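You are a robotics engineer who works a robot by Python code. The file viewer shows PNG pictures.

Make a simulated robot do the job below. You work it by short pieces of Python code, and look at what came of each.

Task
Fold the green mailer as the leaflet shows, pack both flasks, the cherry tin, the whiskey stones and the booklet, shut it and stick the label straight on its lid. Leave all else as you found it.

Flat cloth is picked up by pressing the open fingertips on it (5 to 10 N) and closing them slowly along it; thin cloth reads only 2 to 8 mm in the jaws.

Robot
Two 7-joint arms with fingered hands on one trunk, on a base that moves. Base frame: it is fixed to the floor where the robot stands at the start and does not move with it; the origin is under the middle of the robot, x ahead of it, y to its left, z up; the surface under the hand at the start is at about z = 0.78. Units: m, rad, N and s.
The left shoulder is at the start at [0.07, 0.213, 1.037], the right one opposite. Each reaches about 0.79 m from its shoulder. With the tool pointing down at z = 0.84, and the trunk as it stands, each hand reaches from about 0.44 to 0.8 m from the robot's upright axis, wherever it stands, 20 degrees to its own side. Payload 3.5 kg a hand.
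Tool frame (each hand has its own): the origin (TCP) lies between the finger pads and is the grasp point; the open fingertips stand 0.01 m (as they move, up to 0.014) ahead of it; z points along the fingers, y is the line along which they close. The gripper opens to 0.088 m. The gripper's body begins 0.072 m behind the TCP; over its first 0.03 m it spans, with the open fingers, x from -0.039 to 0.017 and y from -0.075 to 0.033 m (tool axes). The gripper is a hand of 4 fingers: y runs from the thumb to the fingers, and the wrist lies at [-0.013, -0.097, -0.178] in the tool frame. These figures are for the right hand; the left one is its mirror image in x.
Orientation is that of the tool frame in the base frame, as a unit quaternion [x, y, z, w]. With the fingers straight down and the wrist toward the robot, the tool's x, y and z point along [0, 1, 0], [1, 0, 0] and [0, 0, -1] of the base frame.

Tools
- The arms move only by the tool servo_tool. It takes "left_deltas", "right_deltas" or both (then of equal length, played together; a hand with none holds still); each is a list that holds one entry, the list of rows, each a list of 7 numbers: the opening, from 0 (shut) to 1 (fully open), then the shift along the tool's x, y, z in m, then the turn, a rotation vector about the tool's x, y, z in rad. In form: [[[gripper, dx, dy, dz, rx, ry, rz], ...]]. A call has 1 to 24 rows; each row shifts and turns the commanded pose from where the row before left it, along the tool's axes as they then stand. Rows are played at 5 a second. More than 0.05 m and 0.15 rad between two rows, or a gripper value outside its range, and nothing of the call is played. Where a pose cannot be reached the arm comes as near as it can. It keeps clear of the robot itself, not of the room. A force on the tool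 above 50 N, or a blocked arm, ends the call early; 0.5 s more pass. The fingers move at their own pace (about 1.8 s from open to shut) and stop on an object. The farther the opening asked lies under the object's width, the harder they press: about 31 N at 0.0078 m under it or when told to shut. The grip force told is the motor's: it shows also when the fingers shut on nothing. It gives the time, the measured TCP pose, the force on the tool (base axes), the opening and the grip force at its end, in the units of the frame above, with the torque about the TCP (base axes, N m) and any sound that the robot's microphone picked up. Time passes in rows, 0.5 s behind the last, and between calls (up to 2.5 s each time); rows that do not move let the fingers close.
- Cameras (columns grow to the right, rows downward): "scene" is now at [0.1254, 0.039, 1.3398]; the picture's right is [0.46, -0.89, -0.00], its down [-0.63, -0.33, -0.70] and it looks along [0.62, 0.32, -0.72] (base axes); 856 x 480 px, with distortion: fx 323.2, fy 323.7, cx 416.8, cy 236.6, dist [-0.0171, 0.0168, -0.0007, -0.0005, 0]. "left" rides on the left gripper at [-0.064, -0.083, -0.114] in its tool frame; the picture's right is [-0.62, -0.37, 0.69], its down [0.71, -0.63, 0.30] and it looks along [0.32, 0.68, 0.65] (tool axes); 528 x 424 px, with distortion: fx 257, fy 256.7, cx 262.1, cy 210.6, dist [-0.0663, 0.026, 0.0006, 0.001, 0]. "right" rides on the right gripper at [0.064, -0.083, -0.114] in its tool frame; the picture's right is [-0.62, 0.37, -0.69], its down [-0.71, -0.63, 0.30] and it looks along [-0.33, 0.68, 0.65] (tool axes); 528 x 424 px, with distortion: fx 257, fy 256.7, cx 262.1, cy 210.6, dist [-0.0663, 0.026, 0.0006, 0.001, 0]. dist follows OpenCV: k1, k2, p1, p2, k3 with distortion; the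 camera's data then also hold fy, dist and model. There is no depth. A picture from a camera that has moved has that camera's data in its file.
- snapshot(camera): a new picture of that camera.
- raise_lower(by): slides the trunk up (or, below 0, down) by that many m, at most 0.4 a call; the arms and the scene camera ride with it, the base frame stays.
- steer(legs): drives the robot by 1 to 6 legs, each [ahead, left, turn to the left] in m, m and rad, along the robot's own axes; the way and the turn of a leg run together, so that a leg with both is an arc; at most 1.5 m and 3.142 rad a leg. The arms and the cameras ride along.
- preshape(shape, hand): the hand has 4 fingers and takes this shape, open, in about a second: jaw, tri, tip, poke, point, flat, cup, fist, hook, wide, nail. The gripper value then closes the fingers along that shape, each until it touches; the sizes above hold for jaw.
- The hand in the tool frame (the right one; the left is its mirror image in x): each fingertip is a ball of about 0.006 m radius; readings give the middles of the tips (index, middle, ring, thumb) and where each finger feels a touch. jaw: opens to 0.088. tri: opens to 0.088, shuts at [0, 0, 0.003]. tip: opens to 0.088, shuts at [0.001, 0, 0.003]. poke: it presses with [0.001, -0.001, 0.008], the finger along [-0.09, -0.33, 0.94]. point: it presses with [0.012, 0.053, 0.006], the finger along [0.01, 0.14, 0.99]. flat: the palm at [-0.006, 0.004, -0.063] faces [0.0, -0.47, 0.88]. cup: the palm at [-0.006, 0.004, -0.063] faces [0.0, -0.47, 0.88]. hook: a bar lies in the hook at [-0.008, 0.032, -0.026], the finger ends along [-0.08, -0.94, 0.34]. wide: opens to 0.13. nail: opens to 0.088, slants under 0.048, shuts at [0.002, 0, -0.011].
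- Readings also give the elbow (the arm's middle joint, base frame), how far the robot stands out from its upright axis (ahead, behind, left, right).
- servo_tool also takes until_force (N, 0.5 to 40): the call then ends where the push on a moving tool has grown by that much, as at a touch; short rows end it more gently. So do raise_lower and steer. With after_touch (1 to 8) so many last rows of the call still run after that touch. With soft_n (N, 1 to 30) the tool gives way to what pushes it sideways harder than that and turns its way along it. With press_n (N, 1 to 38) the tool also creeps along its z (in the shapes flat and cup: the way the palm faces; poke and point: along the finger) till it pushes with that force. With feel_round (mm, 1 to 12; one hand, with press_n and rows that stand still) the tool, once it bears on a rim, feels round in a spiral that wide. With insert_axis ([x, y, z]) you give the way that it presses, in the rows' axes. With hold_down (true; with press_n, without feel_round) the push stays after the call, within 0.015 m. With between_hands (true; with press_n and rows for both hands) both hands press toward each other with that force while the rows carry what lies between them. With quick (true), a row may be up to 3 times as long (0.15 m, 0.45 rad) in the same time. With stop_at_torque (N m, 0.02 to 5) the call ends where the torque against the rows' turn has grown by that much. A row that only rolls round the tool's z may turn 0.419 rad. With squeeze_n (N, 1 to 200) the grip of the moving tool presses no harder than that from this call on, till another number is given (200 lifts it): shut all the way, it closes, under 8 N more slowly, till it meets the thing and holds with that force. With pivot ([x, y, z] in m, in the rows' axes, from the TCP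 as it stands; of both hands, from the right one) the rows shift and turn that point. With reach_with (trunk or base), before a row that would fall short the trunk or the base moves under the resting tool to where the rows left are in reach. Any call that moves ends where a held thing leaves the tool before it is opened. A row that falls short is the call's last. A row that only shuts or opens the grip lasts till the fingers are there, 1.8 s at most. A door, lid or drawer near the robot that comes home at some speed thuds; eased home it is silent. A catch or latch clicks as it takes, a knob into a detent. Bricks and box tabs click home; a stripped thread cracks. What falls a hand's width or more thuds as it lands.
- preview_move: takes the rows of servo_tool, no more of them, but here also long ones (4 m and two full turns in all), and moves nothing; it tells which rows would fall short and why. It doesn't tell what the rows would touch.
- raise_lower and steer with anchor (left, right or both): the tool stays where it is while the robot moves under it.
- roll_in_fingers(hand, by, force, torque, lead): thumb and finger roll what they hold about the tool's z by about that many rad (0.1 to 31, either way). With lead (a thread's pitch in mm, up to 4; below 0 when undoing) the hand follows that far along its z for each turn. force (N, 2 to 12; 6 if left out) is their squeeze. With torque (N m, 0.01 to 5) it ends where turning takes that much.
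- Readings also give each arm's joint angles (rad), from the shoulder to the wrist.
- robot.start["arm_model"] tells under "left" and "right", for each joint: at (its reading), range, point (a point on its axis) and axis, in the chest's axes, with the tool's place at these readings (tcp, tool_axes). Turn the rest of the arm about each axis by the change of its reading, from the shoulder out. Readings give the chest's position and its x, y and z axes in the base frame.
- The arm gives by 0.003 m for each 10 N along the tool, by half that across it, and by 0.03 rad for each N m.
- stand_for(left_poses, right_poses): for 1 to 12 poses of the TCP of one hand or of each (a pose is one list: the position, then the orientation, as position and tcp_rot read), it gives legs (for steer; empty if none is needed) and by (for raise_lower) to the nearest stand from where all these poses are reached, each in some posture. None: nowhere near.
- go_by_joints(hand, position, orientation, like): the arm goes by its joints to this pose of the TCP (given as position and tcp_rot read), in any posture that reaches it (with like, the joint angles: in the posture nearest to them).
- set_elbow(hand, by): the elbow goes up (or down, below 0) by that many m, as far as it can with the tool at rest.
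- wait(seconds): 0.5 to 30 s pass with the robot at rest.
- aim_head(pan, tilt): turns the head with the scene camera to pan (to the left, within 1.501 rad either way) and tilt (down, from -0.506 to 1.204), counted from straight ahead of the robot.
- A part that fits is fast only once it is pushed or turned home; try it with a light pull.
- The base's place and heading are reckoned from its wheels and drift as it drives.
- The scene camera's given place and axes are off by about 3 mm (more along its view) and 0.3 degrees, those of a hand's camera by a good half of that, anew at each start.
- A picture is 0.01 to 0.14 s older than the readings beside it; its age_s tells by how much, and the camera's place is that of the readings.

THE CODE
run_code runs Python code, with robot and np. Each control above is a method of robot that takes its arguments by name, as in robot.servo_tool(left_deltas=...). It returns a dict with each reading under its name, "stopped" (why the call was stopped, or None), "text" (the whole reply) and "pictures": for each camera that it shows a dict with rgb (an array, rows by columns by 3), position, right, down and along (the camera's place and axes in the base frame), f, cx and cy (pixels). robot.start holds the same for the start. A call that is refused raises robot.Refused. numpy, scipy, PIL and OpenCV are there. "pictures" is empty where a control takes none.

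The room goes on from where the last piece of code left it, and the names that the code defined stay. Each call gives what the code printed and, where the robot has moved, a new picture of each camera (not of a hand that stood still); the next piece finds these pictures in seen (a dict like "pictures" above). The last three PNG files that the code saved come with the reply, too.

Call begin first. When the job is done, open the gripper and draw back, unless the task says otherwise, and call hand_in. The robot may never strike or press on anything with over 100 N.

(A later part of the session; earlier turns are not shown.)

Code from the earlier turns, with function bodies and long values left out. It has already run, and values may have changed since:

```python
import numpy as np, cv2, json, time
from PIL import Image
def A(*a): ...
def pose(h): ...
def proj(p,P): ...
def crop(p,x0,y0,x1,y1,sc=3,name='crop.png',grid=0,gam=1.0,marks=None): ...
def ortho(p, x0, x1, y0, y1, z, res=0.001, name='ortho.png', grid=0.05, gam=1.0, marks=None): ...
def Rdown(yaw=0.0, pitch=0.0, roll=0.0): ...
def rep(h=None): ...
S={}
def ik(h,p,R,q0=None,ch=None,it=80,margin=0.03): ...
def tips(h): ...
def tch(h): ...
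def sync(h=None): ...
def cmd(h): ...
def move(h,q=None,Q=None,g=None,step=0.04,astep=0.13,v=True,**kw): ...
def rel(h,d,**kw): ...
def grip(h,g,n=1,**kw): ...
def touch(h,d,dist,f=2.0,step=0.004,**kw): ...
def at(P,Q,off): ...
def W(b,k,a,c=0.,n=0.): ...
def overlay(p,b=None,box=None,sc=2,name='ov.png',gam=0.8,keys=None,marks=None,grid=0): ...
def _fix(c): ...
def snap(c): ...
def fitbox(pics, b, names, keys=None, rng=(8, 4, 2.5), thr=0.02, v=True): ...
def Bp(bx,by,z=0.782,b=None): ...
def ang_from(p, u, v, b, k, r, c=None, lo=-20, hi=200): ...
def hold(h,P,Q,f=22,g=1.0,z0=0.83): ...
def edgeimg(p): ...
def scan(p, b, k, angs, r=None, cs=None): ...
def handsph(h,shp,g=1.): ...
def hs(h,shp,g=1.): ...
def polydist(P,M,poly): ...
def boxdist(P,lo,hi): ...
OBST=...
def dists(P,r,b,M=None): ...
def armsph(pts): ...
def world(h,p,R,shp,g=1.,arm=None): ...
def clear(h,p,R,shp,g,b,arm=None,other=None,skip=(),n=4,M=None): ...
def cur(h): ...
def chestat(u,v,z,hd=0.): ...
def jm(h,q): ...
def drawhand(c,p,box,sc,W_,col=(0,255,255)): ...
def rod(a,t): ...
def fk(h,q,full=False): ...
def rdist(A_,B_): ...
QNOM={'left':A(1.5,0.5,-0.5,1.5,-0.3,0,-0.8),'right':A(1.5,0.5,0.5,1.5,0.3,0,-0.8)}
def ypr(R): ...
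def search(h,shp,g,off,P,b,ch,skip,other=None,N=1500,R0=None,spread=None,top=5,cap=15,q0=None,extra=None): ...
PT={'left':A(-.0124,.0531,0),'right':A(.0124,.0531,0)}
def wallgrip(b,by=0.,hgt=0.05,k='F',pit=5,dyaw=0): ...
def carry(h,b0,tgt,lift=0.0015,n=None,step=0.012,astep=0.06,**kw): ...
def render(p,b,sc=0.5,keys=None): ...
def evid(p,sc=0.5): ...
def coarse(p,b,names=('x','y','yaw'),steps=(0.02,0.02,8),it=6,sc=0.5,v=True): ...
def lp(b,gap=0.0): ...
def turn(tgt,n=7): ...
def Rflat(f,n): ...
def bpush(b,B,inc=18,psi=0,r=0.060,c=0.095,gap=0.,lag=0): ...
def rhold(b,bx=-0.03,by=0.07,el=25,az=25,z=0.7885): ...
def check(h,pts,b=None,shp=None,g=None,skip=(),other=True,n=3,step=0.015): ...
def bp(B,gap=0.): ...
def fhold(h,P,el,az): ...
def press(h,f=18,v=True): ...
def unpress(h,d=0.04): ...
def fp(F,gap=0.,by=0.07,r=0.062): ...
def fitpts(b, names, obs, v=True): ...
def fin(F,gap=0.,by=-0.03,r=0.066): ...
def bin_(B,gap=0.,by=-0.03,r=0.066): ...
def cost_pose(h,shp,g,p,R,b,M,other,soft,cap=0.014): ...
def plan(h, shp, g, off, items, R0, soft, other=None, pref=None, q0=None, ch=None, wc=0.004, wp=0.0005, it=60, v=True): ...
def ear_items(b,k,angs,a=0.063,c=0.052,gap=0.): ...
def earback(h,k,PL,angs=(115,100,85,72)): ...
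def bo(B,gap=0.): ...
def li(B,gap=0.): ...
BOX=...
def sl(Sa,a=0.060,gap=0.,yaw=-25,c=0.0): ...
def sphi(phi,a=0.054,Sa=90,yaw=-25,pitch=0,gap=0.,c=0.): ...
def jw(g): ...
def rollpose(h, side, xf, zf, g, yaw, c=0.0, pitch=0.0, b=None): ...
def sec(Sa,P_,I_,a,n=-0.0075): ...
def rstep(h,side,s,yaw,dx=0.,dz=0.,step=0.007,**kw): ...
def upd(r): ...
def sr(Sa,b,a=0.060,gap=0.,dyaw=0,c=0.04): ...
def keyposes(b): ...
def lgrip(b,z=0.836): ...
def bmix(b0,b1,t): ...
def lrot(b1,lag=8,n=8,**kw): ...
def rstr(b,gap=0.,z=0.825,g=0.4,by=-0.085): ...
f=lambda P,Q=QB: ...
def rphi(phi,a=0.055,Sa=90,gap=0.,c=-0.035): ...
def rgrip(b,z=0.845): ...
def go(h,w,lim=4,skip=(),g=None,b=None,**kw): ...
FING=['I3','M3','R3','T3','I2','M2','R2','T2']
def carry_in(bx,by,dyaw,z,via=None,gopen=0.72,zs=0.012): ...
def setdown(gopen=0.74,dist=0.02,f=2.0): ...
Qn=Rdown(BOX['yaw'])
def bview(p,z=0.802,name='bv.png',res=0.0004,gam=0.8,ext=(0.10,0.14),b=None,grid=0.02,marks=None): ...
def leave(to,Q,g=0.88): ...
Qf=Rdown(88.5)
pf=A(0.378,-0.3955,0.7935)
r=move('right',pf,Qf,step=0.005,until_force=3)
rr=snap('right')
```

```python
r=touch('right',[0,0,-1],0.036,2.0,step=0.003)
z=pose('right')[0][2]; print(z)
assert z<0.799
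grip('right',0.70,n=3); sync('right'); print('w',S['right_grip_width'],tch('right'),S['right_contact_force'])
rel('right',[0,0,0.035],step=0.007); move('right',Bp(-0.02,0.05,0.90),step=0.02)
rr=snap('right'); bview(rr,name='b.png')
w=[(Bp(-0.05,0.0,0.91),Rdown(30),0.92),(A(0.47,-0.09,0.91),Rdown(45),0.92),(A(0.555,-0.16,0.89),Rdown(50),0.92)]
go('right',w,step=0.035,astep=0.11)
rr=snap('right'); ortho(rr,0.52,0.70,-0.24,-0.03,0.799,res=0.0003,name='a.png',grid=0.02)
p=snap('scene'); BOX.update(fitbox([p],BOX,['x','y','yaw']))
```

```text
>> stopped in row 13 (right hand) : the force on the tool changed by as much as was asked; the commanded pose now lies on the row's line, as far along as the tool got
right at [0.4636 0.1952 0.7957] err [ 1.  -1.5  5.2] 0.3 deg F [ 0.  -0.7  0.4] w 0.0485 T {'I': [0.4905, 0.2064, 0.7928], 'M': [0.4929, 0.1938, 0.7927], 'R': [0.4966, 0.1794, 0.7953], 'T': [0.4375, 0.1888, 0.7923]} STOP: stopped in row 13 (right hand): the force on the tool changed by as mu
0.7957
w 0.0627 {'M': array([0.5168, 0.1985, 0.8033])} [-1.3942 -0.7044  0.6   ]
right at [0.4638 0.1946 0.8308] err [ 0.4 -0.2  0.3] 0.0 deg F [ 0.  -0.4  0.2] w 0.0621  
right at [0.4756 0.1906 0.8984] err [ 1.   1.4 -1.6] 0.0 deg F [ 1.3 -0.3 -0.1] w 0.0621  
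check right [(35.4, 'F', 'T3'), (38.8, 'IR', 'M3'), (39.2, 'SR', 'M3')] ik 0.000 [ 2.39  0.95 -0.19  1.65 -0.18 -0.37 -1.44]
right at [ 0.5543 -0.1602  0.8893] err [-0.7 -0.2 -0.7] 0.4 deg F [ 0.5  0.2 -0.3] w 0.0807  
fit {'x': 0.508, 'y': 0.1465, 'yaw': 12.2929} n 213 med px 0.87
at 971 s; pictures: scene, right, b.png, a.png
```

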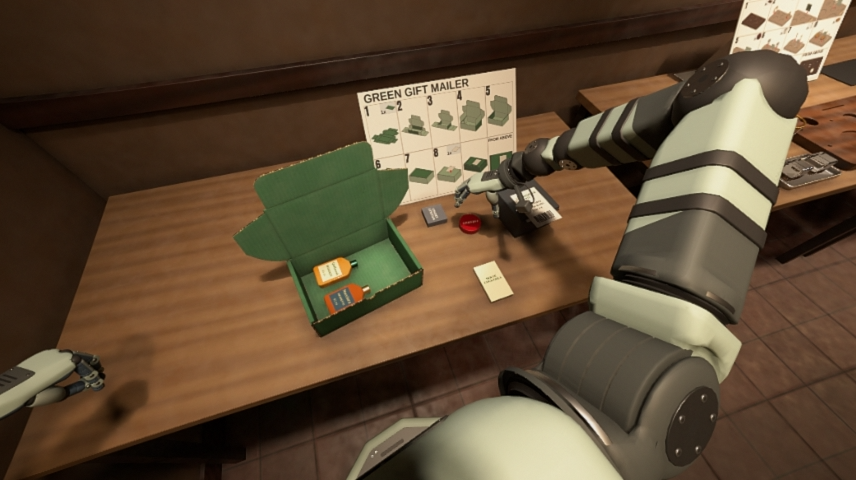

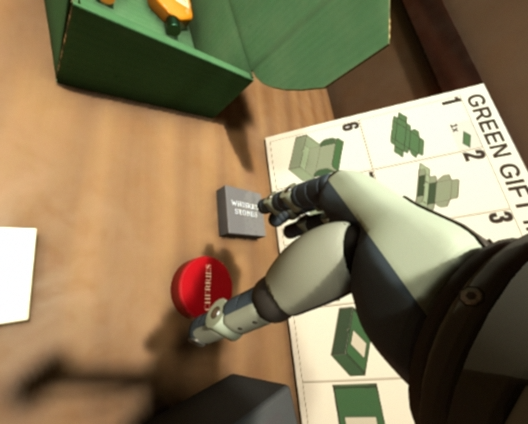

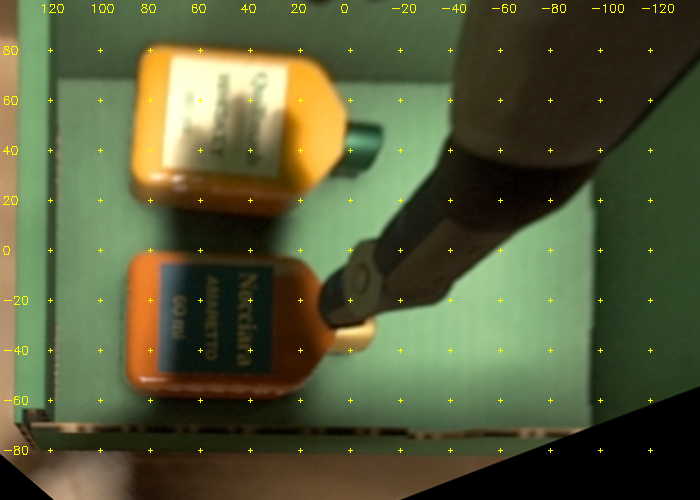

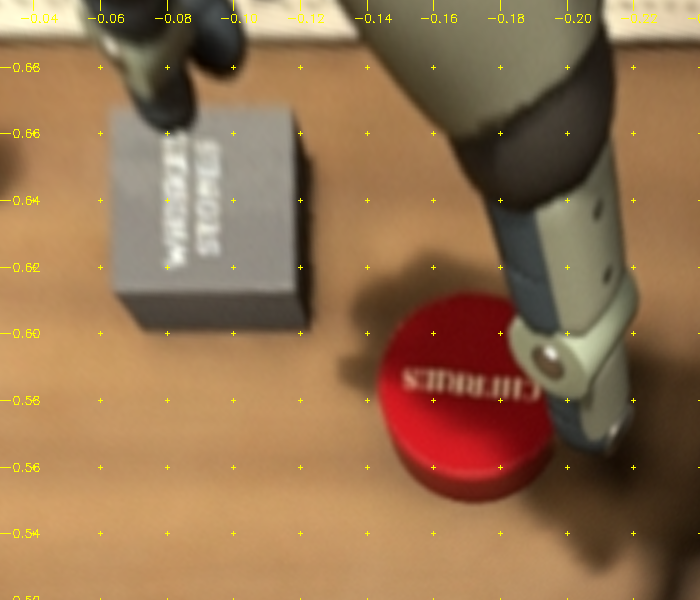

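```python
OBST['tin']=((.556,-.2,.78),(.612,-.143,.80)); OBST['stones']=((.613,-.119,.78),(.668,-.063,.799)); OBST.pop('flasks',None)
Qt=Rdown(15); pt=at(A(0.584,-0.1715,0.7915),Qt,A(-0.002,0,0))
go('right',[(pt+A(0,0,0.07),Qt,0.92)],skip=[('tin',FING)])
print(clear('right',pt,Qt,'jaw',0.92,BOX,skip=[('tin',FING)]))
r=move('right',pt+A(0,0,0.025),Qt,step=0.015); rr=snap('right'); ortho(rr,0.52,0.70,-0.24,-0.03,0.799,res=0.0003,name='a.png',grid=0.02,marks=tips('right'))
r=move('right',pt,Qt,step=0.005,until_force=3)
assert not r['stopped']
grip('right',0.0,n=2,squeeze_n=12); rep('right'); print(tch('right'))
for dy in (60,70,80):
    print(dy,clear('right',Bp(0.030,-0.066,0.795),Rdown(BOX['yaw']+dy),'jaw',0.72,BOX,skip=[('base',FING),('table',FING)]))
```

```text
check right [(50.0, 'disp', 'T3'), (63.2, 'stones', 'I3'), (72.5, 'table', 'M3')] ik 0.000 [ 2.3   0.96 -0.04  1.73  0.03  0.1  -0.97]
right at [ 0.5823 -0.1685  0.8641] err [-1.2  1.1  2.6] 0.4 deg F [-0.7 -0.2 -0.1] w 0.0807  
[(2.5, 'table', 'M3'), (18.1, 'tin', 'I1'), (27.3, 'stones', 'I2'), (32.4, 'disp', 'ring')]
right at [ 0.5819 -0.1687  0.8163] err [-1.6  0.9 -0.2] 0.4 deg F [ 0.3 -0.4 -0.1] w 0.0807  
right at [ 0.5837 -0.1703  0.7922] err [ 0.2 -0.7  0.7] 0.4 deg F [-0.4 -0.2 -1.1] w 0.0807  
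right p [ 0.5837 -0.1702  0.7925] q [ 0.6095  0.7928 -0.0023  0.0028] F [ 0.3972 -0.5022  0.1   ] M [ 0.0165  0.027  -0.01  ] w 0.0508 gf 11.7 jaw
{'I': array([ 0.6108, -0.1574,  0.7882]), 'M': array([ 0.614 , -0.1715,  0.7902]), 'R': array([ 0.6119, -0.1826,  0.7909]), 'T': array([ 0.5577, -0.1764,  0.789 ])}
60 [(0.2, 'B', 'R1'), (8.2, 'L', 'R1'), (10.1, 'IR', 'T2'), (17.1, 'SR', 'T2')]
70 [(6.2, 'B', 'R1'), (7.2, 'IR', 'T2'), (11.3, 'L', 'palm'), (14.1, 'BR', 'T2')]
80 [(5.5, 'IR', 'T2'), (12.0, 'BR', 'T2'), (12.5, 'SR', 'T2'), (13.3, 'B', 'R1')]
at 978 s; pictures: scene, right, a.png
```

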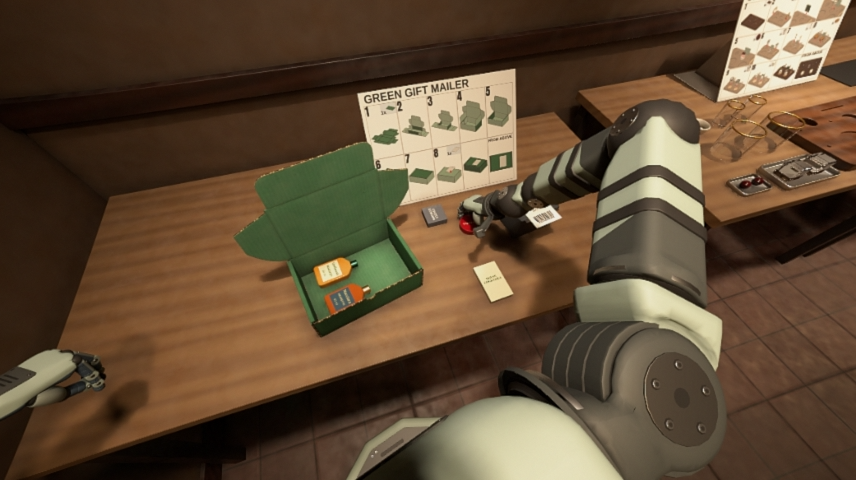

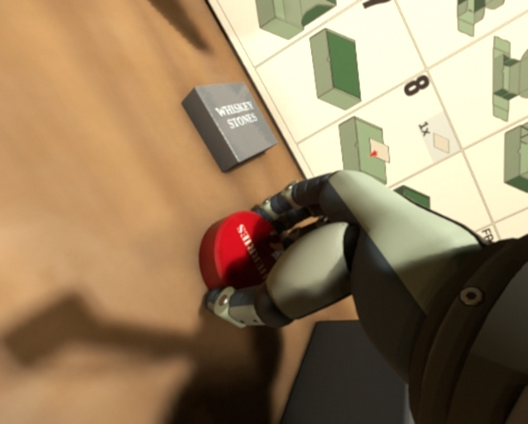

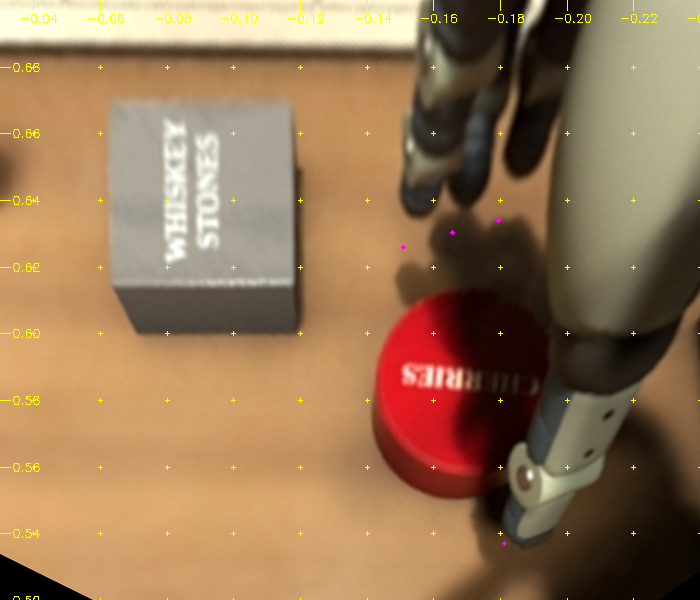

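```python
OBST.pop('tin',None)
carry_in(0.031,-0.063,76,0.795,via=[(A(0.48,-0.10,0.91),Rdown(50))],zs=0.025)
r=touch('right',[0,0,-1],0.03,2.0,step=0.003)
z=pose('right')[0][2]; print(z)
assert z<0.799
grip('right',0.70,n=3); sync('right'); print('w',S['right_grip_width'],tch('right'),S['right_contact_force'])
rel('right',[0,0,0.035],step=0.007); move('right',Bp(0.0,-0.06,0.90),step=0.02)
rr=snap('right'); bview(rr,name='b.png')
for yw in (1,91):
    Qs=Rdown(yw); ps=at(A(0.6405,-0.091,0.7925),Qs,A(-0.006,0,0))
    q,e,a,arm=ik('right',ps,Qs)
    print(yw,e,jm('right',q),clear('right',ps,Qs,'jaw',0.85,BOX,arm,skip=[('stones',FING),('table',FING)]),clear('right',ps+A(0,0,0.04),Qs,'jaw',0.85,BOX,skip=[('stones',FING),('table',FING)]))
```

```text
check right [(10.0, 'B', 'R1'), (10.1, 'L', 'R1'), (12.0, 'IR', 'T2'), (18.6, 'BR', 'T2')] ik 0.000 [ 1.83  0.46  0.33  1.43 -0.23 -0.44 -1.55]
right at [ 0.5838 -0.167   0.901 ] err [0.3 2.6 1. ] 0.4 deg F [ 0.2 -0.1 -1.3] w 0.0497 T {'I': [0.6103, -0.1552, 0.8979], 'M': [0.6129, -0.1672, 0.897], 'R': [0.6114, -0.1796, 0.8996], 'T': [0.557, -0.175, 0.8975]} 
right at [0.551  0.0933 0.8893] err [-0.7  1.8 -0.7] 0.2 deg F [ 0.1 -1.  -0.5] w 0.05 T {'I': [0.5482, 0.122, 0.8859], 'M': [0.56, 0.122, 0.8853], 'R': [0.5719, 0.1176, 0.8898], 'T': [0.5516, 0.0665, 0.8854]} 
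right at [0.5528 0.0933 0.8185] err [ 1.1  1.8 -1.5] 0.2 deg F [-0.1 -0.1 -0.1] w 0.0493 T {'I': [0.5496, 0.1231, 0.8154], 'M': [0.5618, 0.1225, 0.8157], 'R': [0.5729, 0.117, 0.8168], 'T': [0.5536, 0.0669, 0.8155]} 
w 0.0493
   >> stopped in row 11 (right hand) : the force on the tool changed by as much as was asked; the commanded pose now lies on the row's line, as far along as the tool got
right at [0.5521 0.0942 0.7954] err [0.4 2.7 5.4] 0.2 deg F [ 0.2 -0.8  0.3] w 0.0487 T {'I': [0.5491, 0.1239, 0.7927], 'M': [0.5609, 0.1229, 0.7928], 'R': [0.572, 0.1175, 0.7949], 'T': [0.5508, 0.0673, 0.793]} STOP: stopped in row 11 (right hand): the force on the tool changed by as mu
0.7954
w 0.0618 None [ 0.0749 -0.1199  0.6   ]
right at [0.5507 0.0933 0.83  ] err [-1.9  1.8  0.1] 0.8 deg F [-0.1  0.   0.1] w 0.0609  
right at [0.5201 0.0894 0.8991] err [-0.7  1.5 -0.9] 0.8 deg F [ 0.4 -0.7 -0.1] w 0.0609  
1 4.988796220748763e-05 (1.04, 4) [(18.7, 'leaflet', 'M3'), (20.8, 'stones', 'I1'), (37.9, 'table', 'I1'), (51.3, 'SR', 'cam')] [(37.9, 'leaflet', 'M3'), (48.2, 'LR', 'palm'), (59.6, 'stones', 'I1'), (77.9, 'table', 'I1')]
91 3.2072987492679255e-05 (0.4, 4) [(20.6, 'stones', 'I1'), (37.9, 'table', 'I1'), (45.5, 'leaflet', 'R3'), (60.3, 'disp', 'cam')] [(45.2, 'LR', 'palm'), (59.6, 'stones', 'I1'), (63.1, 'leaflet', 'R3'), (76.8, 'SR', 'M1')]
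at 993 s; pictures: scene, right, b.png
```

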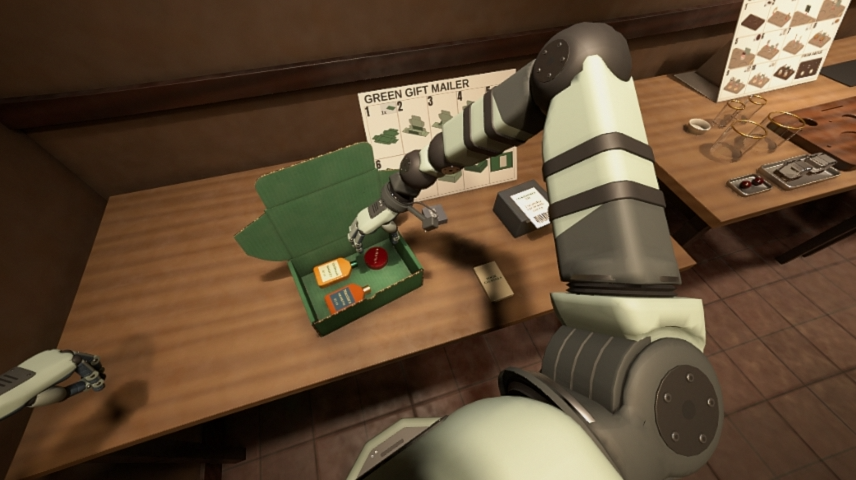

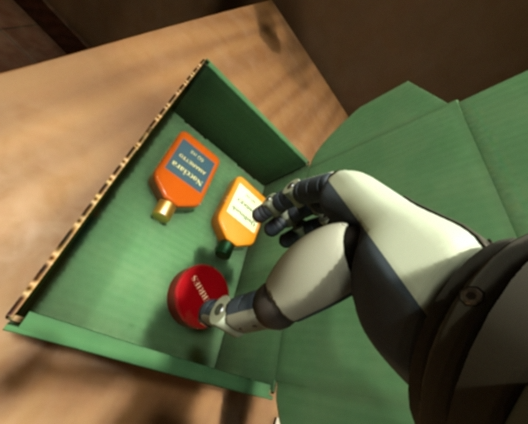

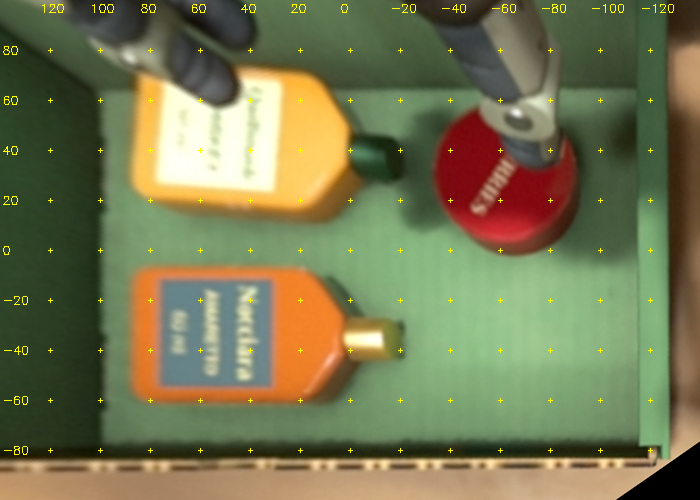

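```python
Qs=Rdown(91); ps=at(A(0.6405,-0.091,0.7925),Qs,A(-0.006,0,0))
go('right',[(Bp(-0.03,-0.08,0.90),Rdown(89),0.85),(A(0.50,-0.09,0.90),Rdown(88),0.85),(A(0.58,-0.115,0.86),Qs,0.85),(ps+A(0,0,0.035),Qs,0.85)],skip=[('stones',FING)],step=0.03)
rr=snap('right'); ortho(rr,0.58,0.72,-0.17,-0.01,0.799,res=0.0003,name='a.png',grid=0.02,marks=tips('right'))
r=move('right',ps,Qs,step=0.005,until_force=3)
assert not r['stopped']
grip('right',0.0,n=2,squeeze_n=12); rep('right'); print(tch('right'))
```

```text
check right [(28.9, 'IR', 'M3'), (29.1, 'SR', 'M3'), (36.9, 'FR', 'T3')] ik 0.000 [ 1.53  0.68  0.47  0.68 -0.32 -1.11 -1.7 ]
right at [ 0.6356 -0.0904  0.8288] err [1.1 0.7 1.3] 0.5 deg F [-0.2  0.5 -0.1] w 0.0739  
right at [ 0.6346 -0.0914  0.7942] err [ 0.1 -0.3  1.7] 0.5 deg F [ 1.1  0.9 -0.9] w 0.0739  
right p [ 0.6345 -0.0913  0.7943] q [-0.0088  1.     -0.0039 -0.0014] F [-0.4347 -0.1049  0.1   ] M [0.0142 0.0172 0.01  ] w 0.0508 gf 11.7 jaw
{'I': array([ 0.6288, -0.0635,  0.7905]), 'M': array([ 0.6446, -0.0641,  0.791 ]), 'R': array([ 0.6567, -0.0651,  0.793 ]), 'T': array([ 0.6339, -0.1197,  0.7909])}
at 1001 s; pictures: scene, right, a.png
```

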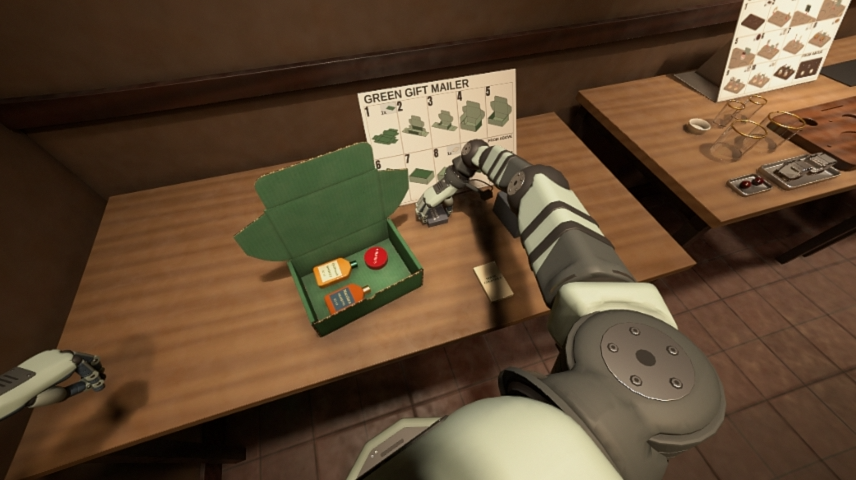

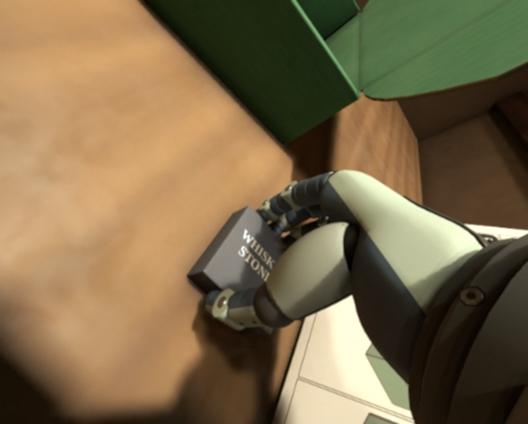

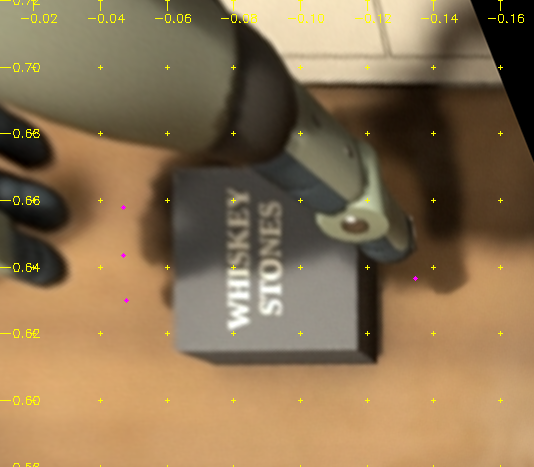

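```python
OBST.pop('stones',None)
go('right',[(ps+A(0,0,0.03),Qs),(A(0.58,-0.115,0.86),Qs),(A(0.50,-0.09,0.90),Rdown(90))],step=0.02,skip=[('table',FING)])
carry_in(-0.040,-0.063,90,0.796,via=[(A(0.49,-0.03,0.91),Rdown(95))],zs=0.025)
r=touch('right',[0,0,-1],0.03,2.0,step=0.003)
z=pose('right')[0][2]; print(z)
assert z<0.80
grip('right',0.70,n=3); sync('right'); print('w',S['right_grip_width'],tch('right'),S['right_contact_force'])
rel('right',[0,0,0.035],step=0.007); move('right',Bp(-0.02,-0.06,0.90),step=0.02)
rr=snap('right'); bview(rr,name='b.png')
go('right',[(A(0.46,-0.05,0.90),Rdown(95),0.92),(A(0.405,-0.13,0.86),Rdown(92),0.92)],step=0.03)
rr=snap('right'); p=snap('scene'); ortho(rr,0.34,0.48,-0.23,-0.09,0.79,res=0.00025,name='a.png',grid=0.02); crop(rr,60,150,300,400,4,'c.png',grid=20)
```

```text
check right [(41.5, 'table', 'M1'), (48.2, 'leaflet', 'R3'), (49.2, 'LR', 'palm')] ik 0.000 [ 2.35  0.75 -0.2   1.72 -0.32 -0.68 -1.82]
right at [ 0.4989 -0.088   0.9007] err [-1.1  2.   0.7] 0.6 deg F [-0.3 -0.  -0.9] w 0.0504 T {'I': [0.4936, -0.0603, 0.8976], 'M': [0.5083, -0.0605, 0.8967], 'R': [0.5223, -0.0613, 0.8991], 'T': [0.4989, -0.1171, 0.8979]} 
check right [(11.1, 'IR', 'T2'), (17.0, 'FR', 'T2'), (18.1, 'SR', 'T2'), (28.6, 'F', 'I1')] ik 0.000 [ 1.93  0.46  0.2   1.67 -0.29 -0.44 -1.77]
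right at [ 0.4991 -0.0877  0.9006] err [-0.9  2.3  0.6] 0.5 deg F [ 0.2 -0.4 -0.1] w 0.0504 T {'I': [0.4942, -0.0611, 0.897], 'M': [0.5091, -0.0608, 0.8968], 'R': [0.5221, -0.0603, 0.9002], 'T': [0.4993, -0.1163, 0.8981]} 
right at [0.4813 0.0769 0.8898] err [-1.   0.5 -0.2] 0.3 deg F [-1.   0.5 -0.6] w 0.0503 T {'I': [0.4723, 0.1036, 0.8873], 'M': [0.4843, 0.1054, 0.8855], 'R': [0.4986, 0.1085, 0.8888], 'T': [0.4875, 0.0482, 0.8874]} 
right at [0.4806 0.0776 0.8208] err [-1.7  1.2 -0.2] 0.3 deg F [-0.5 -0.6 -1.5] w 0.0503 T {'I': [0.471, 0.1043, 0.8175], 'M': [0.4841, 0.105, 0.8161], 'R': [0.4978, 0.1083, 0.8207], 'T': [0.4868, 0.049, 0.8176]} 
w 0.0503
   >> stopped in row 11 (right hand) : the force on the tool changed by as much as was asked; the commanded pose now lies on the row's line, as far along as the tool got
right at [0.4809 0.0782 0.7963] err [-1.4  1.8  5.3] 0.3 deg F [ 1.  -0.9 -1.2] w 0.0502 T {'I': [0.4706, 0.1044, 0.7931], 'M': [0.4839, 0.1077, 0.7922], 'R': [0.4985, 0.1092, 0.797], 'T': [0.4867, 0.0503, 0.7942]} STOP: stopped in row 11 (right hand): the force on the tool changed by as mu
0.7963
w 0.0623 {'M': array([0.4797, 0.1304, 0.8016])} [-0.2025 -0.8769  0.6   ]
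right at [0.4808 0.0774 0.8323] err [-0.5 -0.6  0.7] 0.6 deg F [-0.3  0.7 -0.3] w 0.0624  
right at [0.4997 0.0833 0.8988] err [-1.5 -0.3 -1.2] 0.6 deg F [ 1.1  0.  -0.1] w 0.0624  
check right [(28.8, 'SR', 'M3'), (29.1, 'IR', 'M3'), (31.7, 'F', 'I3')] ik 0.000 [ 2.44  0.84 -0.48  1.96 -0.33 -0.55 -2.11]
right at [ 0.4056 -0.1309  0.8599] err [ 0.6 -0.9 -0.1] 0.2 deg F [ 0.5 -0.5  1. ] w 0.0808
at 1018 s; pictures: scene, right, b.png, a.png, c.png
```

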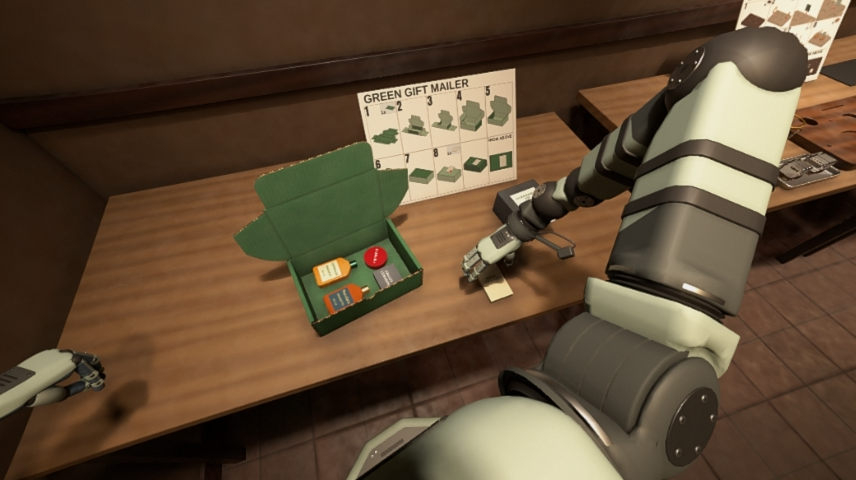

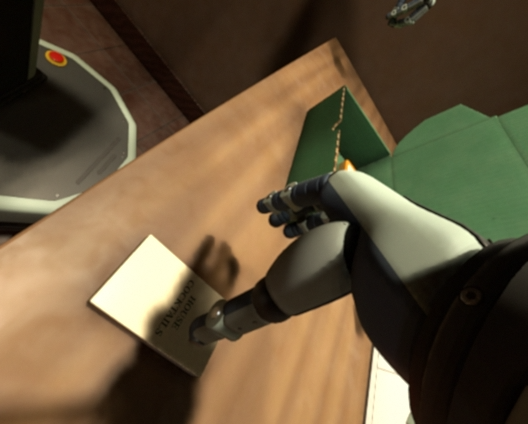

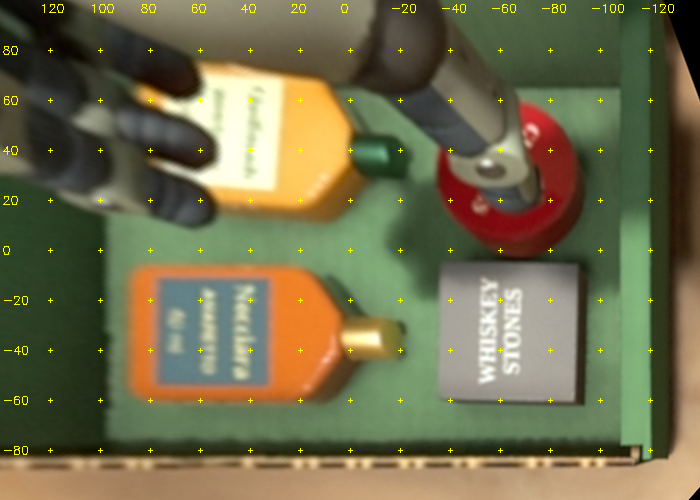

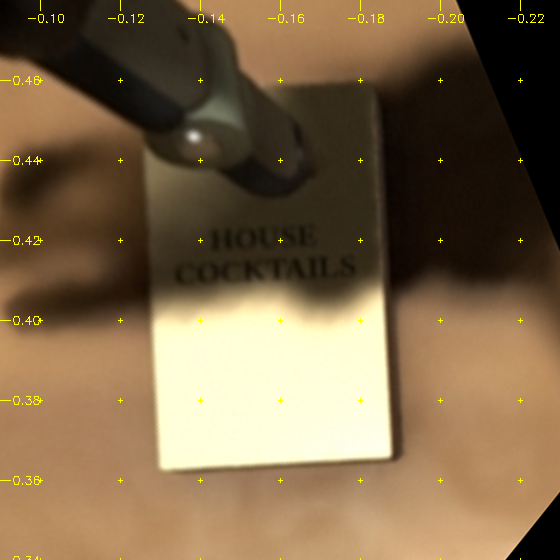

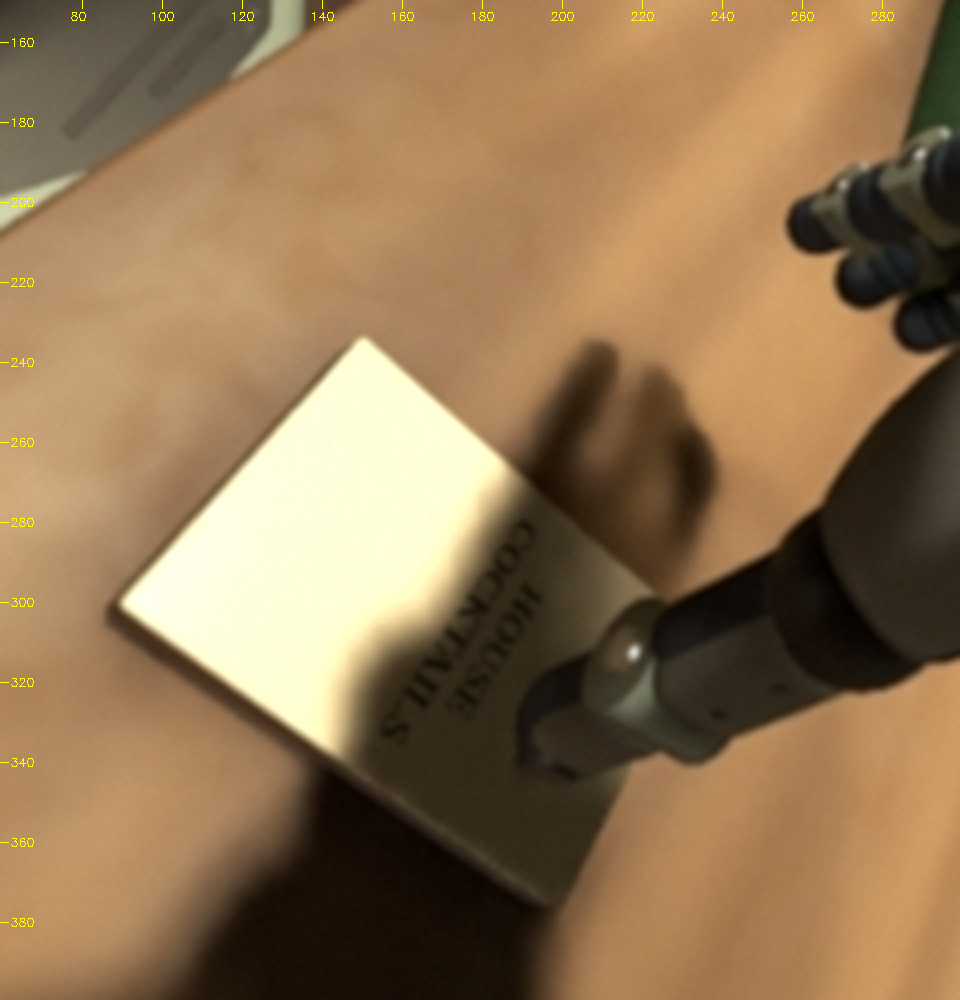

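```python
Qb=Rdown(92); pb=at(A(0.411,-0.1575,0.797),Qb,A(-0.004,0,0))
go('right',[(pb+A(0,0,0.025),Qb,0.88)],skip=[('book',FING)])
r=move('right',pb,Qb,step=0.006,until_force=3); assert not r['stopped']
touch('right',[0,0,-1],0.012,1.5,step=0.002); sync('right'); print(pose('right')[0])
move('right',A(pb[0],pb[1],max(pose('right')[0][2]+0.0008,0.7893)),Qb)
grip('right',0.0,n=2,squeeze_n=9); rep('right'); print(tch('right'))
rel('right',[0,0,0.02],step=0.005); print(tch('right'))
rr=snap('right'); crop(rr,100,130,360,400,3,'c.png')
```

```text
check right [(33.0, 'table', 'M3'), (58.0, 'book', 'I1'), (67.2, 'disp', 'ring')] ik 0.000 [ 2.29  0.93 -0.42  1.83 -0.35 -0.58 -2.17]
right at [ 0.4089 -0.1571  0.8229] err [1.9 0.5 0.9] 0.2 deg F [-0.6 -0.1  0.1] w 0.0783  
right at [ 0.4107 -0.1582  0.7963] err [ 3.7 -0.6 -0.7] 0.2 deg F [-0.1  0.5  0.6] w 0.0783  
   >> stopped in row 6 (right hand) : the force on the tool changed by as much as was asked; the commanded pose now lies on the row's line, as far along as the tool got
right at [ 0.4084 -0.1581  0.7906] err [ 1.4 -0.5  5.6] 0.2 deg F [-0.3  1.   0. ] w 0.0781  STOP: stopped in row 6 (right hand): the force on the tool changed by as muc
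[ 0.4084 -0.1581  0.7906]
right at [ 0.4071 -0.1592  0.7904] err [ 0.1 -1.6 -1. ] 0.2 deg F [-0.8 -0.2 -0.2] w 0.0781  
right p [ 0.4071 -0.1588  0.7907] q [-0.019   0.9998 -0.001  -0.0001] F [ 0.5247  0.4946 -0.1   ] M [-0.0052  0.0217 -0.03  ] w 0.0533 gf 9.5 jaw
{'I': array([ 0.4013, -0.131 ,  0.7869]), 'M': array([ 0.4153, -0.1305,  0.7876]), 'R': array([ 0.4295, -0.1294,  0.7898]), 'T': array([ 0.4076, -0.1882,  0.7884])}
right at [ 0.4076 -0.1588  0.8116] err [ 0.6 -1.2  0.2] 0.2 deg F [ 0.4 -0.7 -0.3] w 0.0526 T {'I': [0.4012, -0.131, 0.8077], 'M': [0.416, -0.1311, 0.8092], 'R': [0.4289, -0.131, 0.8107], 'T': [0.4075, -0.1893, 0.8092]} 
{'I': array([ 0.4012, -0.131 ,  0.8077]), 'M': array([ 0.416 , -0.1311,  0.8092]), 'R': array([ 0.4289, -0.131 ,  0.8107]), 'T': array([ 0.4075, -0.1893,  0.8092])}
at 1026 s; pictures: scene, right, c.png
```

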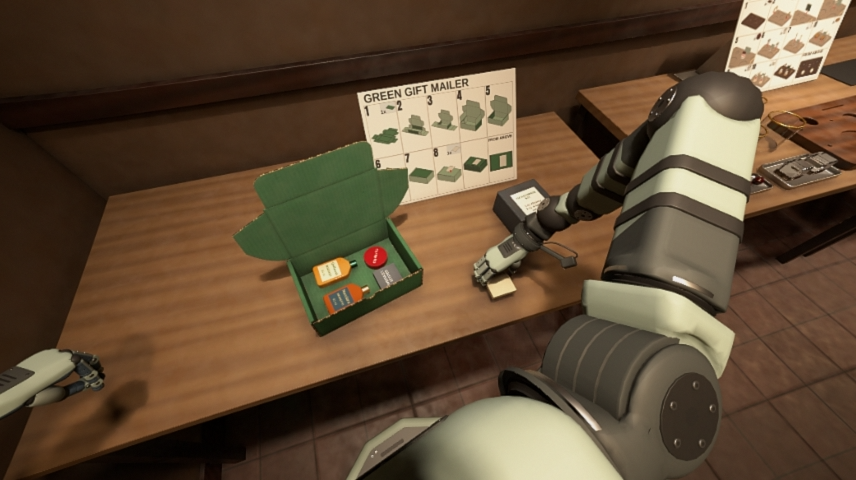

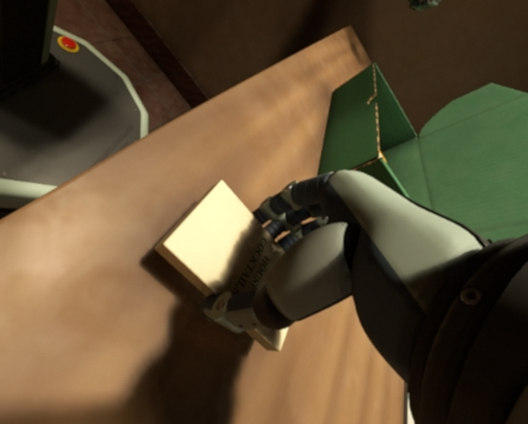

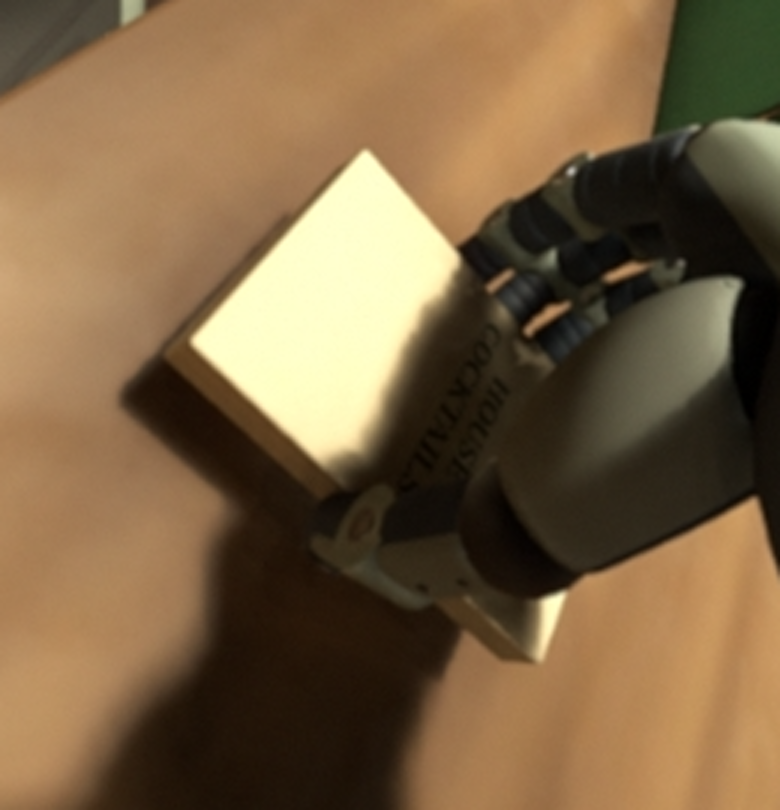

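```python
OBST.pop('book',None)
carry_in(0.002,0.046,90,0.813,via=[(A(0.45,-0.03,0.91),Rdown(96))],zs=0.012)
r=touch('right',[0,0,-1],0.02,1.5,step=0.002)
z=pose('right')[0][2]; print(z)
assert z<0.818
grip('right',0.74,n=3); sync('right'); print('w',S['right_grip_width'],tch('right'),S['right_contact_force'])
rel('right',[0,0,0.03],step=0.007); move('right',Bp(-0.02,-0.04,0.91),step=0.02)
rr=snap('right'); bview(rr,z=0.812,name='b.png')
go('right',[(Bp(-0.07,-0.16,0.93),Rdown(85))],step=0.03)
p=snap('scene'); BOX.update(fitbox([p],BOX,['x','y','yaw'])); crop(p,270,200,440,345,6,'a.png',gam=0.8)
```

```text
check right [(18.7, 'IL', 'M1'), (25.7, 'BL', 'R1'), (25.7, 'SL', 'M1'), (29.5, 'L', 'wrist')] ik 0.000 [ 1.84  0.2   0.35  1.45 -0.28 -0.43 -1.51]
right at [ 0.4068 -0.1567  0.8992] err [-0.2  0.9 -0.8] 0.2 deg F [-0.2 -0.1 -0.8] w 0.0526 T {'I': [0.4003, -0.1286, 0.8948], 'M': [0.4146, -0.1284, 0.896], 'R': [0.4287, -0.1288, 0.8996], 'T': [0.407, -0.1868, 0.8975]} 
right at [0.5    0.191  0.8877] err [-0.2 -0.9 -2.3] 0.6 deg F [ 0.2 -0.7 -0.1] w 0.0527 T {'I': [0.4899, 0.2178, 0.8834], 'M': [0.5027, 0.2196, 0.884], 'R': [0.5165, 0.2227, 0.8874], 'T': [0.5064, 0.1617, 0.8859]} 
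right at [0.5    0.1917 0.8214] err [-0.2 -0.2 -3.6] 0.6 deg F [-0.8  0.6 -1.4] w 0.0527 T {'I': [0.4892, 0.2178, 0.8176], 'M': [0.5029, 0.2203, 0.818], 'R': [0.5169, 0.2235, 0.8217], 'T': [0.5058, 0.1627, 0.8197]} 
w 0.0527
   >> stopped in row 7 (right hand) : the force on the tool changed by as much as was asked; the commanded pose now lies on the row's line, as far along as the tool got
right at [0.5004 0.1909 0.8145] err [ 0.2 -1.   9.5] 0.5 deg F [ 0.6 -0.2 -0.6] w 0.0551 T {'I': [0.4889, 0.2167, 0.8104], 'M': [0.5035, 0.2194, 0.811], 'R': [0.5166, 0.2218, 0.8146], 'T': [0.5072, 0.1608, 0.812]} STOP: stopped in row 7 (right hand): the force on the tool changed by as muc
0.8145
w 0.0678 None [ 0.4721 -0.6222  0.3   ]
right at [0.5006 0.1909 0.8435] err [ 1.  -0.7 -0.1] 0.0 deg F [0.7 0.1 0.6] w 0.0677  
right at [0.4971 0.1022 0.9108] err [ 0.1 -1.   0.8] 0.3 deg F [-0.5  0.7 -1. ] w 0.0677  
check right [(46.0, 'IR', 'T3'), (46.9, 'SR', 'T3'), (53.6, 'FR', 'T3')] ik 0.000 [ 2.48  0.63 -0.18  1.97 -0.31 -0.46 -1.66]
right at [ 0.4741 -0.026   0.9297] err [ 0.4 -1.3 -0.3] 0.8 deg F [-0.4  0.7  0.2] w 0.0677  
fit {'x': 0.5077, 'y': 0.1467, 'yaw': 12.2061} n 214 med px 0.94
at 1042 s; pictures: scene, right, b.png, a.png
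```

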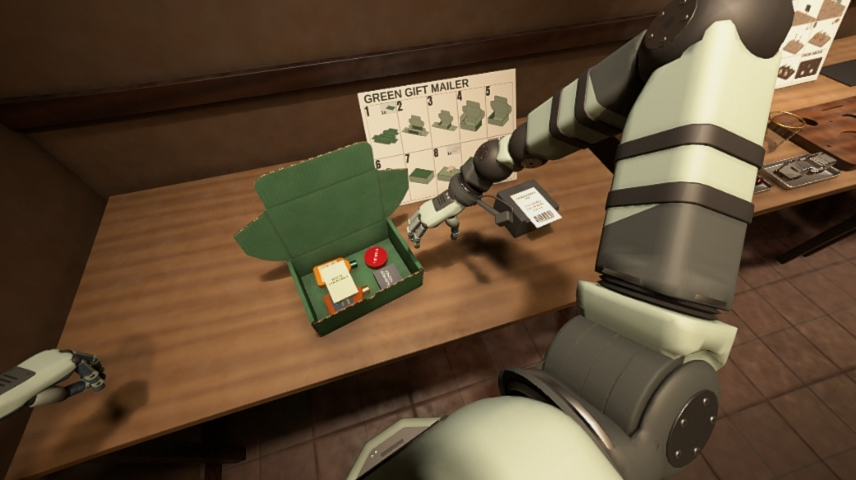

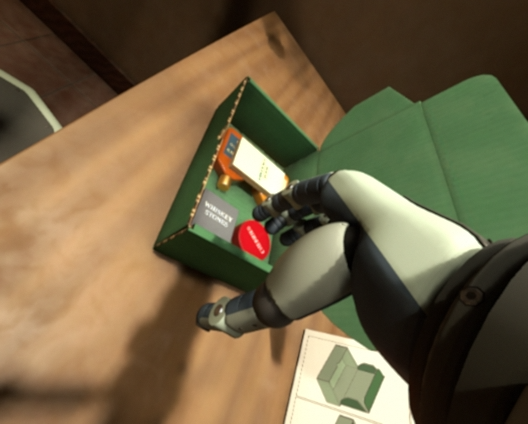

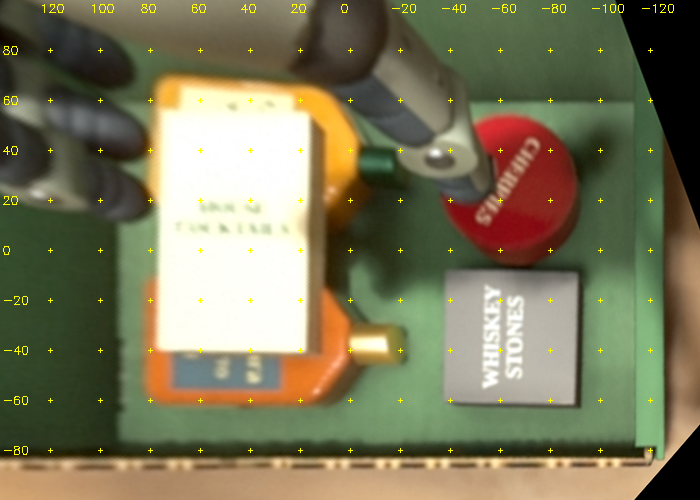

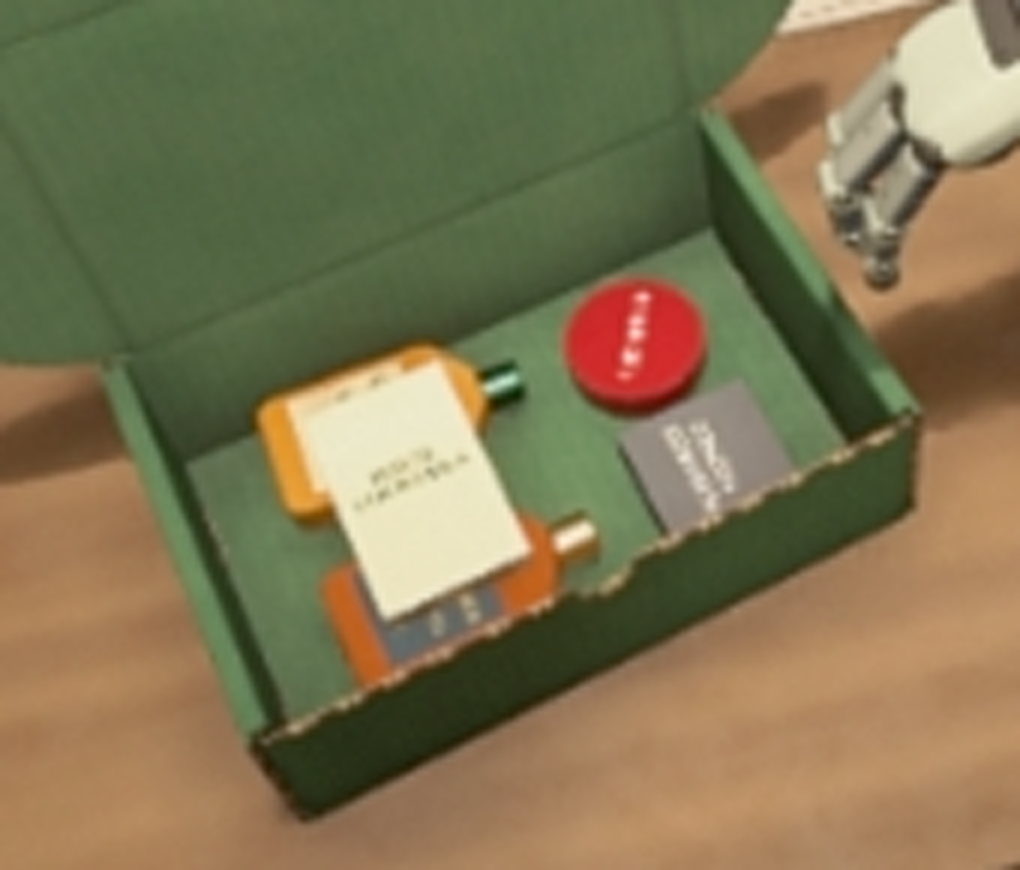

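```python
OBST['contents']=((.46,.06,.78),(.56,.24,.814))
y=BOX['yaw']; CH=chestat(-0.03,0.035,1.2,0.21)
def t_items(b,angs,a=0.060,c=-0.02,gap=0.):
    out=[]
    for t in angs:
        bb=dict(b); bb['T']=t; out.append((W(bb,'T',a,c,-0.0068-gap),bb))
    return out
for pit,dy in ((70,-20),(80,-20),(90,-20),(80,-40),(90,-40),(100,-30)):
    Q=Rdown(y+dy,pit); o=[]
    for T_,a in ((0,0.143),(60,0.143),(100,0.122)):
        bb=dict(BOX); bb['T']=T_; p_=at(W(bb,'L',a,-0.01,0.009),Q,PT['left']); q,e,an,arm=ik('left',p_,Q,QNOM['left'],CH)
        o.append((clear('left',p_,Q,'point',1,bb,arm,skip=[('L',['I3'])],n=1)[0],round(e+.1*an,3),jm('left',q)))
    print(pit,dy,o)
QA=Rdown(y-25,85); pA=at(W(BOX,'L',0.13,-0.01,0.009),QA,PT['left']); qA,e,an,armA=ik('left',pA,QA,QNOM['left'],CH); oth=world('left',pA,QA,'point',1,armA)
PTT=plan('right','point',1.0,PT['right'],t_items(BOX,[0,20,40,60,80,100]),Rdown(y+75,35),[('T',['I3','I2'],0.0)],other=oth,pref=Rdown(y+70,35),q0=QNOM['right'],ch=CH)
```

```text
70 -20 [((13.0, 'T', 'I3'), 0.0, (0.1, 5)), ((13.0, 'T', 'I3'), 0.0, (0.1, 5)), ((14.8, 'L', 'I2'), 0.0, (0.09, 5))]
80 -20 [((-4.6, 'F', 'wrist'), 0.0, (0.07, 5)), ((-4.6, 'F', 'wrist'), 0.0, (0.07, 5)), ((-19.1, 'F', 'wrist'), 0.0, (0.11, 5))]
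90 -20 [((-40.1, 'F', 'wrist'), 0.0, (0.19, 5)), ((-40.1, 'F', 'wrist'), 0.0, (0.19, 5)), ((-40.1, 'F', 'wrist'), 0.0, (0.21, 2))]
80 -40 [((-11.5, 'SL', 'wrist'), 0.0, (0.07, 5)), ((-11.5, 'SL', 'wrist'), 0.0, (0.07, 5)), ((-27.3, 'SL', 'wrist'), 0.0, (0.1, 5))]
90 -40 [((-39.4, 'FL', 'wrist'), 0.0, (0.32, 2)), ((-39.4, 'FL', 'wrist'), 0.0, (0.32, 2)), ((-39.4, 'FL', 'wrist'), 0.0, (0.2, 3))]
100 -30 [((-30.7, 'F', 'arm'), 0.022, (0.03, 3)), ((-30.7, 'F', 'arm'), 0.022, (0.03, 3)), ((-30.0, 'contents', 'wrist'), 0.038, (0.03, 3))]
0 [ 58.  -4. -13.] [(11.8, 'T', 'M1'), (53.3, 'L', 'I3')] [(-1.9, 'T', 'I2')] ik 0.000 (0.59, 2)
1 [ 57.  -5. -14.] [(10.4, 'T', 'T3'), (53.2, 'L', 'I3')] [(-0.2, 'T', 'I3')] ik 0.000 (0.6, 2)
2 [ 59.  -6. -12.] [(12.3, 'T', 'T3'), (53.1, 'L', 'I3')] [(-0.2, 'T', 'I3')] ik 0.000 (0.63, 1)
3 [ 63.  -1. -10.] [(15.1, 'T', 'T3'), (53.0, 'L', 'I3')] [(-0.2, 'T', 'I3')] ik 0.000 (0.66, 1)
4 [66.  3. -8.] [(18.9, 'T', 'T3'), (46.7, 'other', 'I3')] [(-0.3, 'T', 'I3')] ik 0.000 (0.71, 1)
5 [69.  6. -8.] [(22.8, 'T', 'T3'), (32.2, 'other', 'I3')] [(-0.4, 'T', 'I3')] ik 0.000 (0.74, 4)
at 1042 s; pictures: none, as the robot has not moved
```

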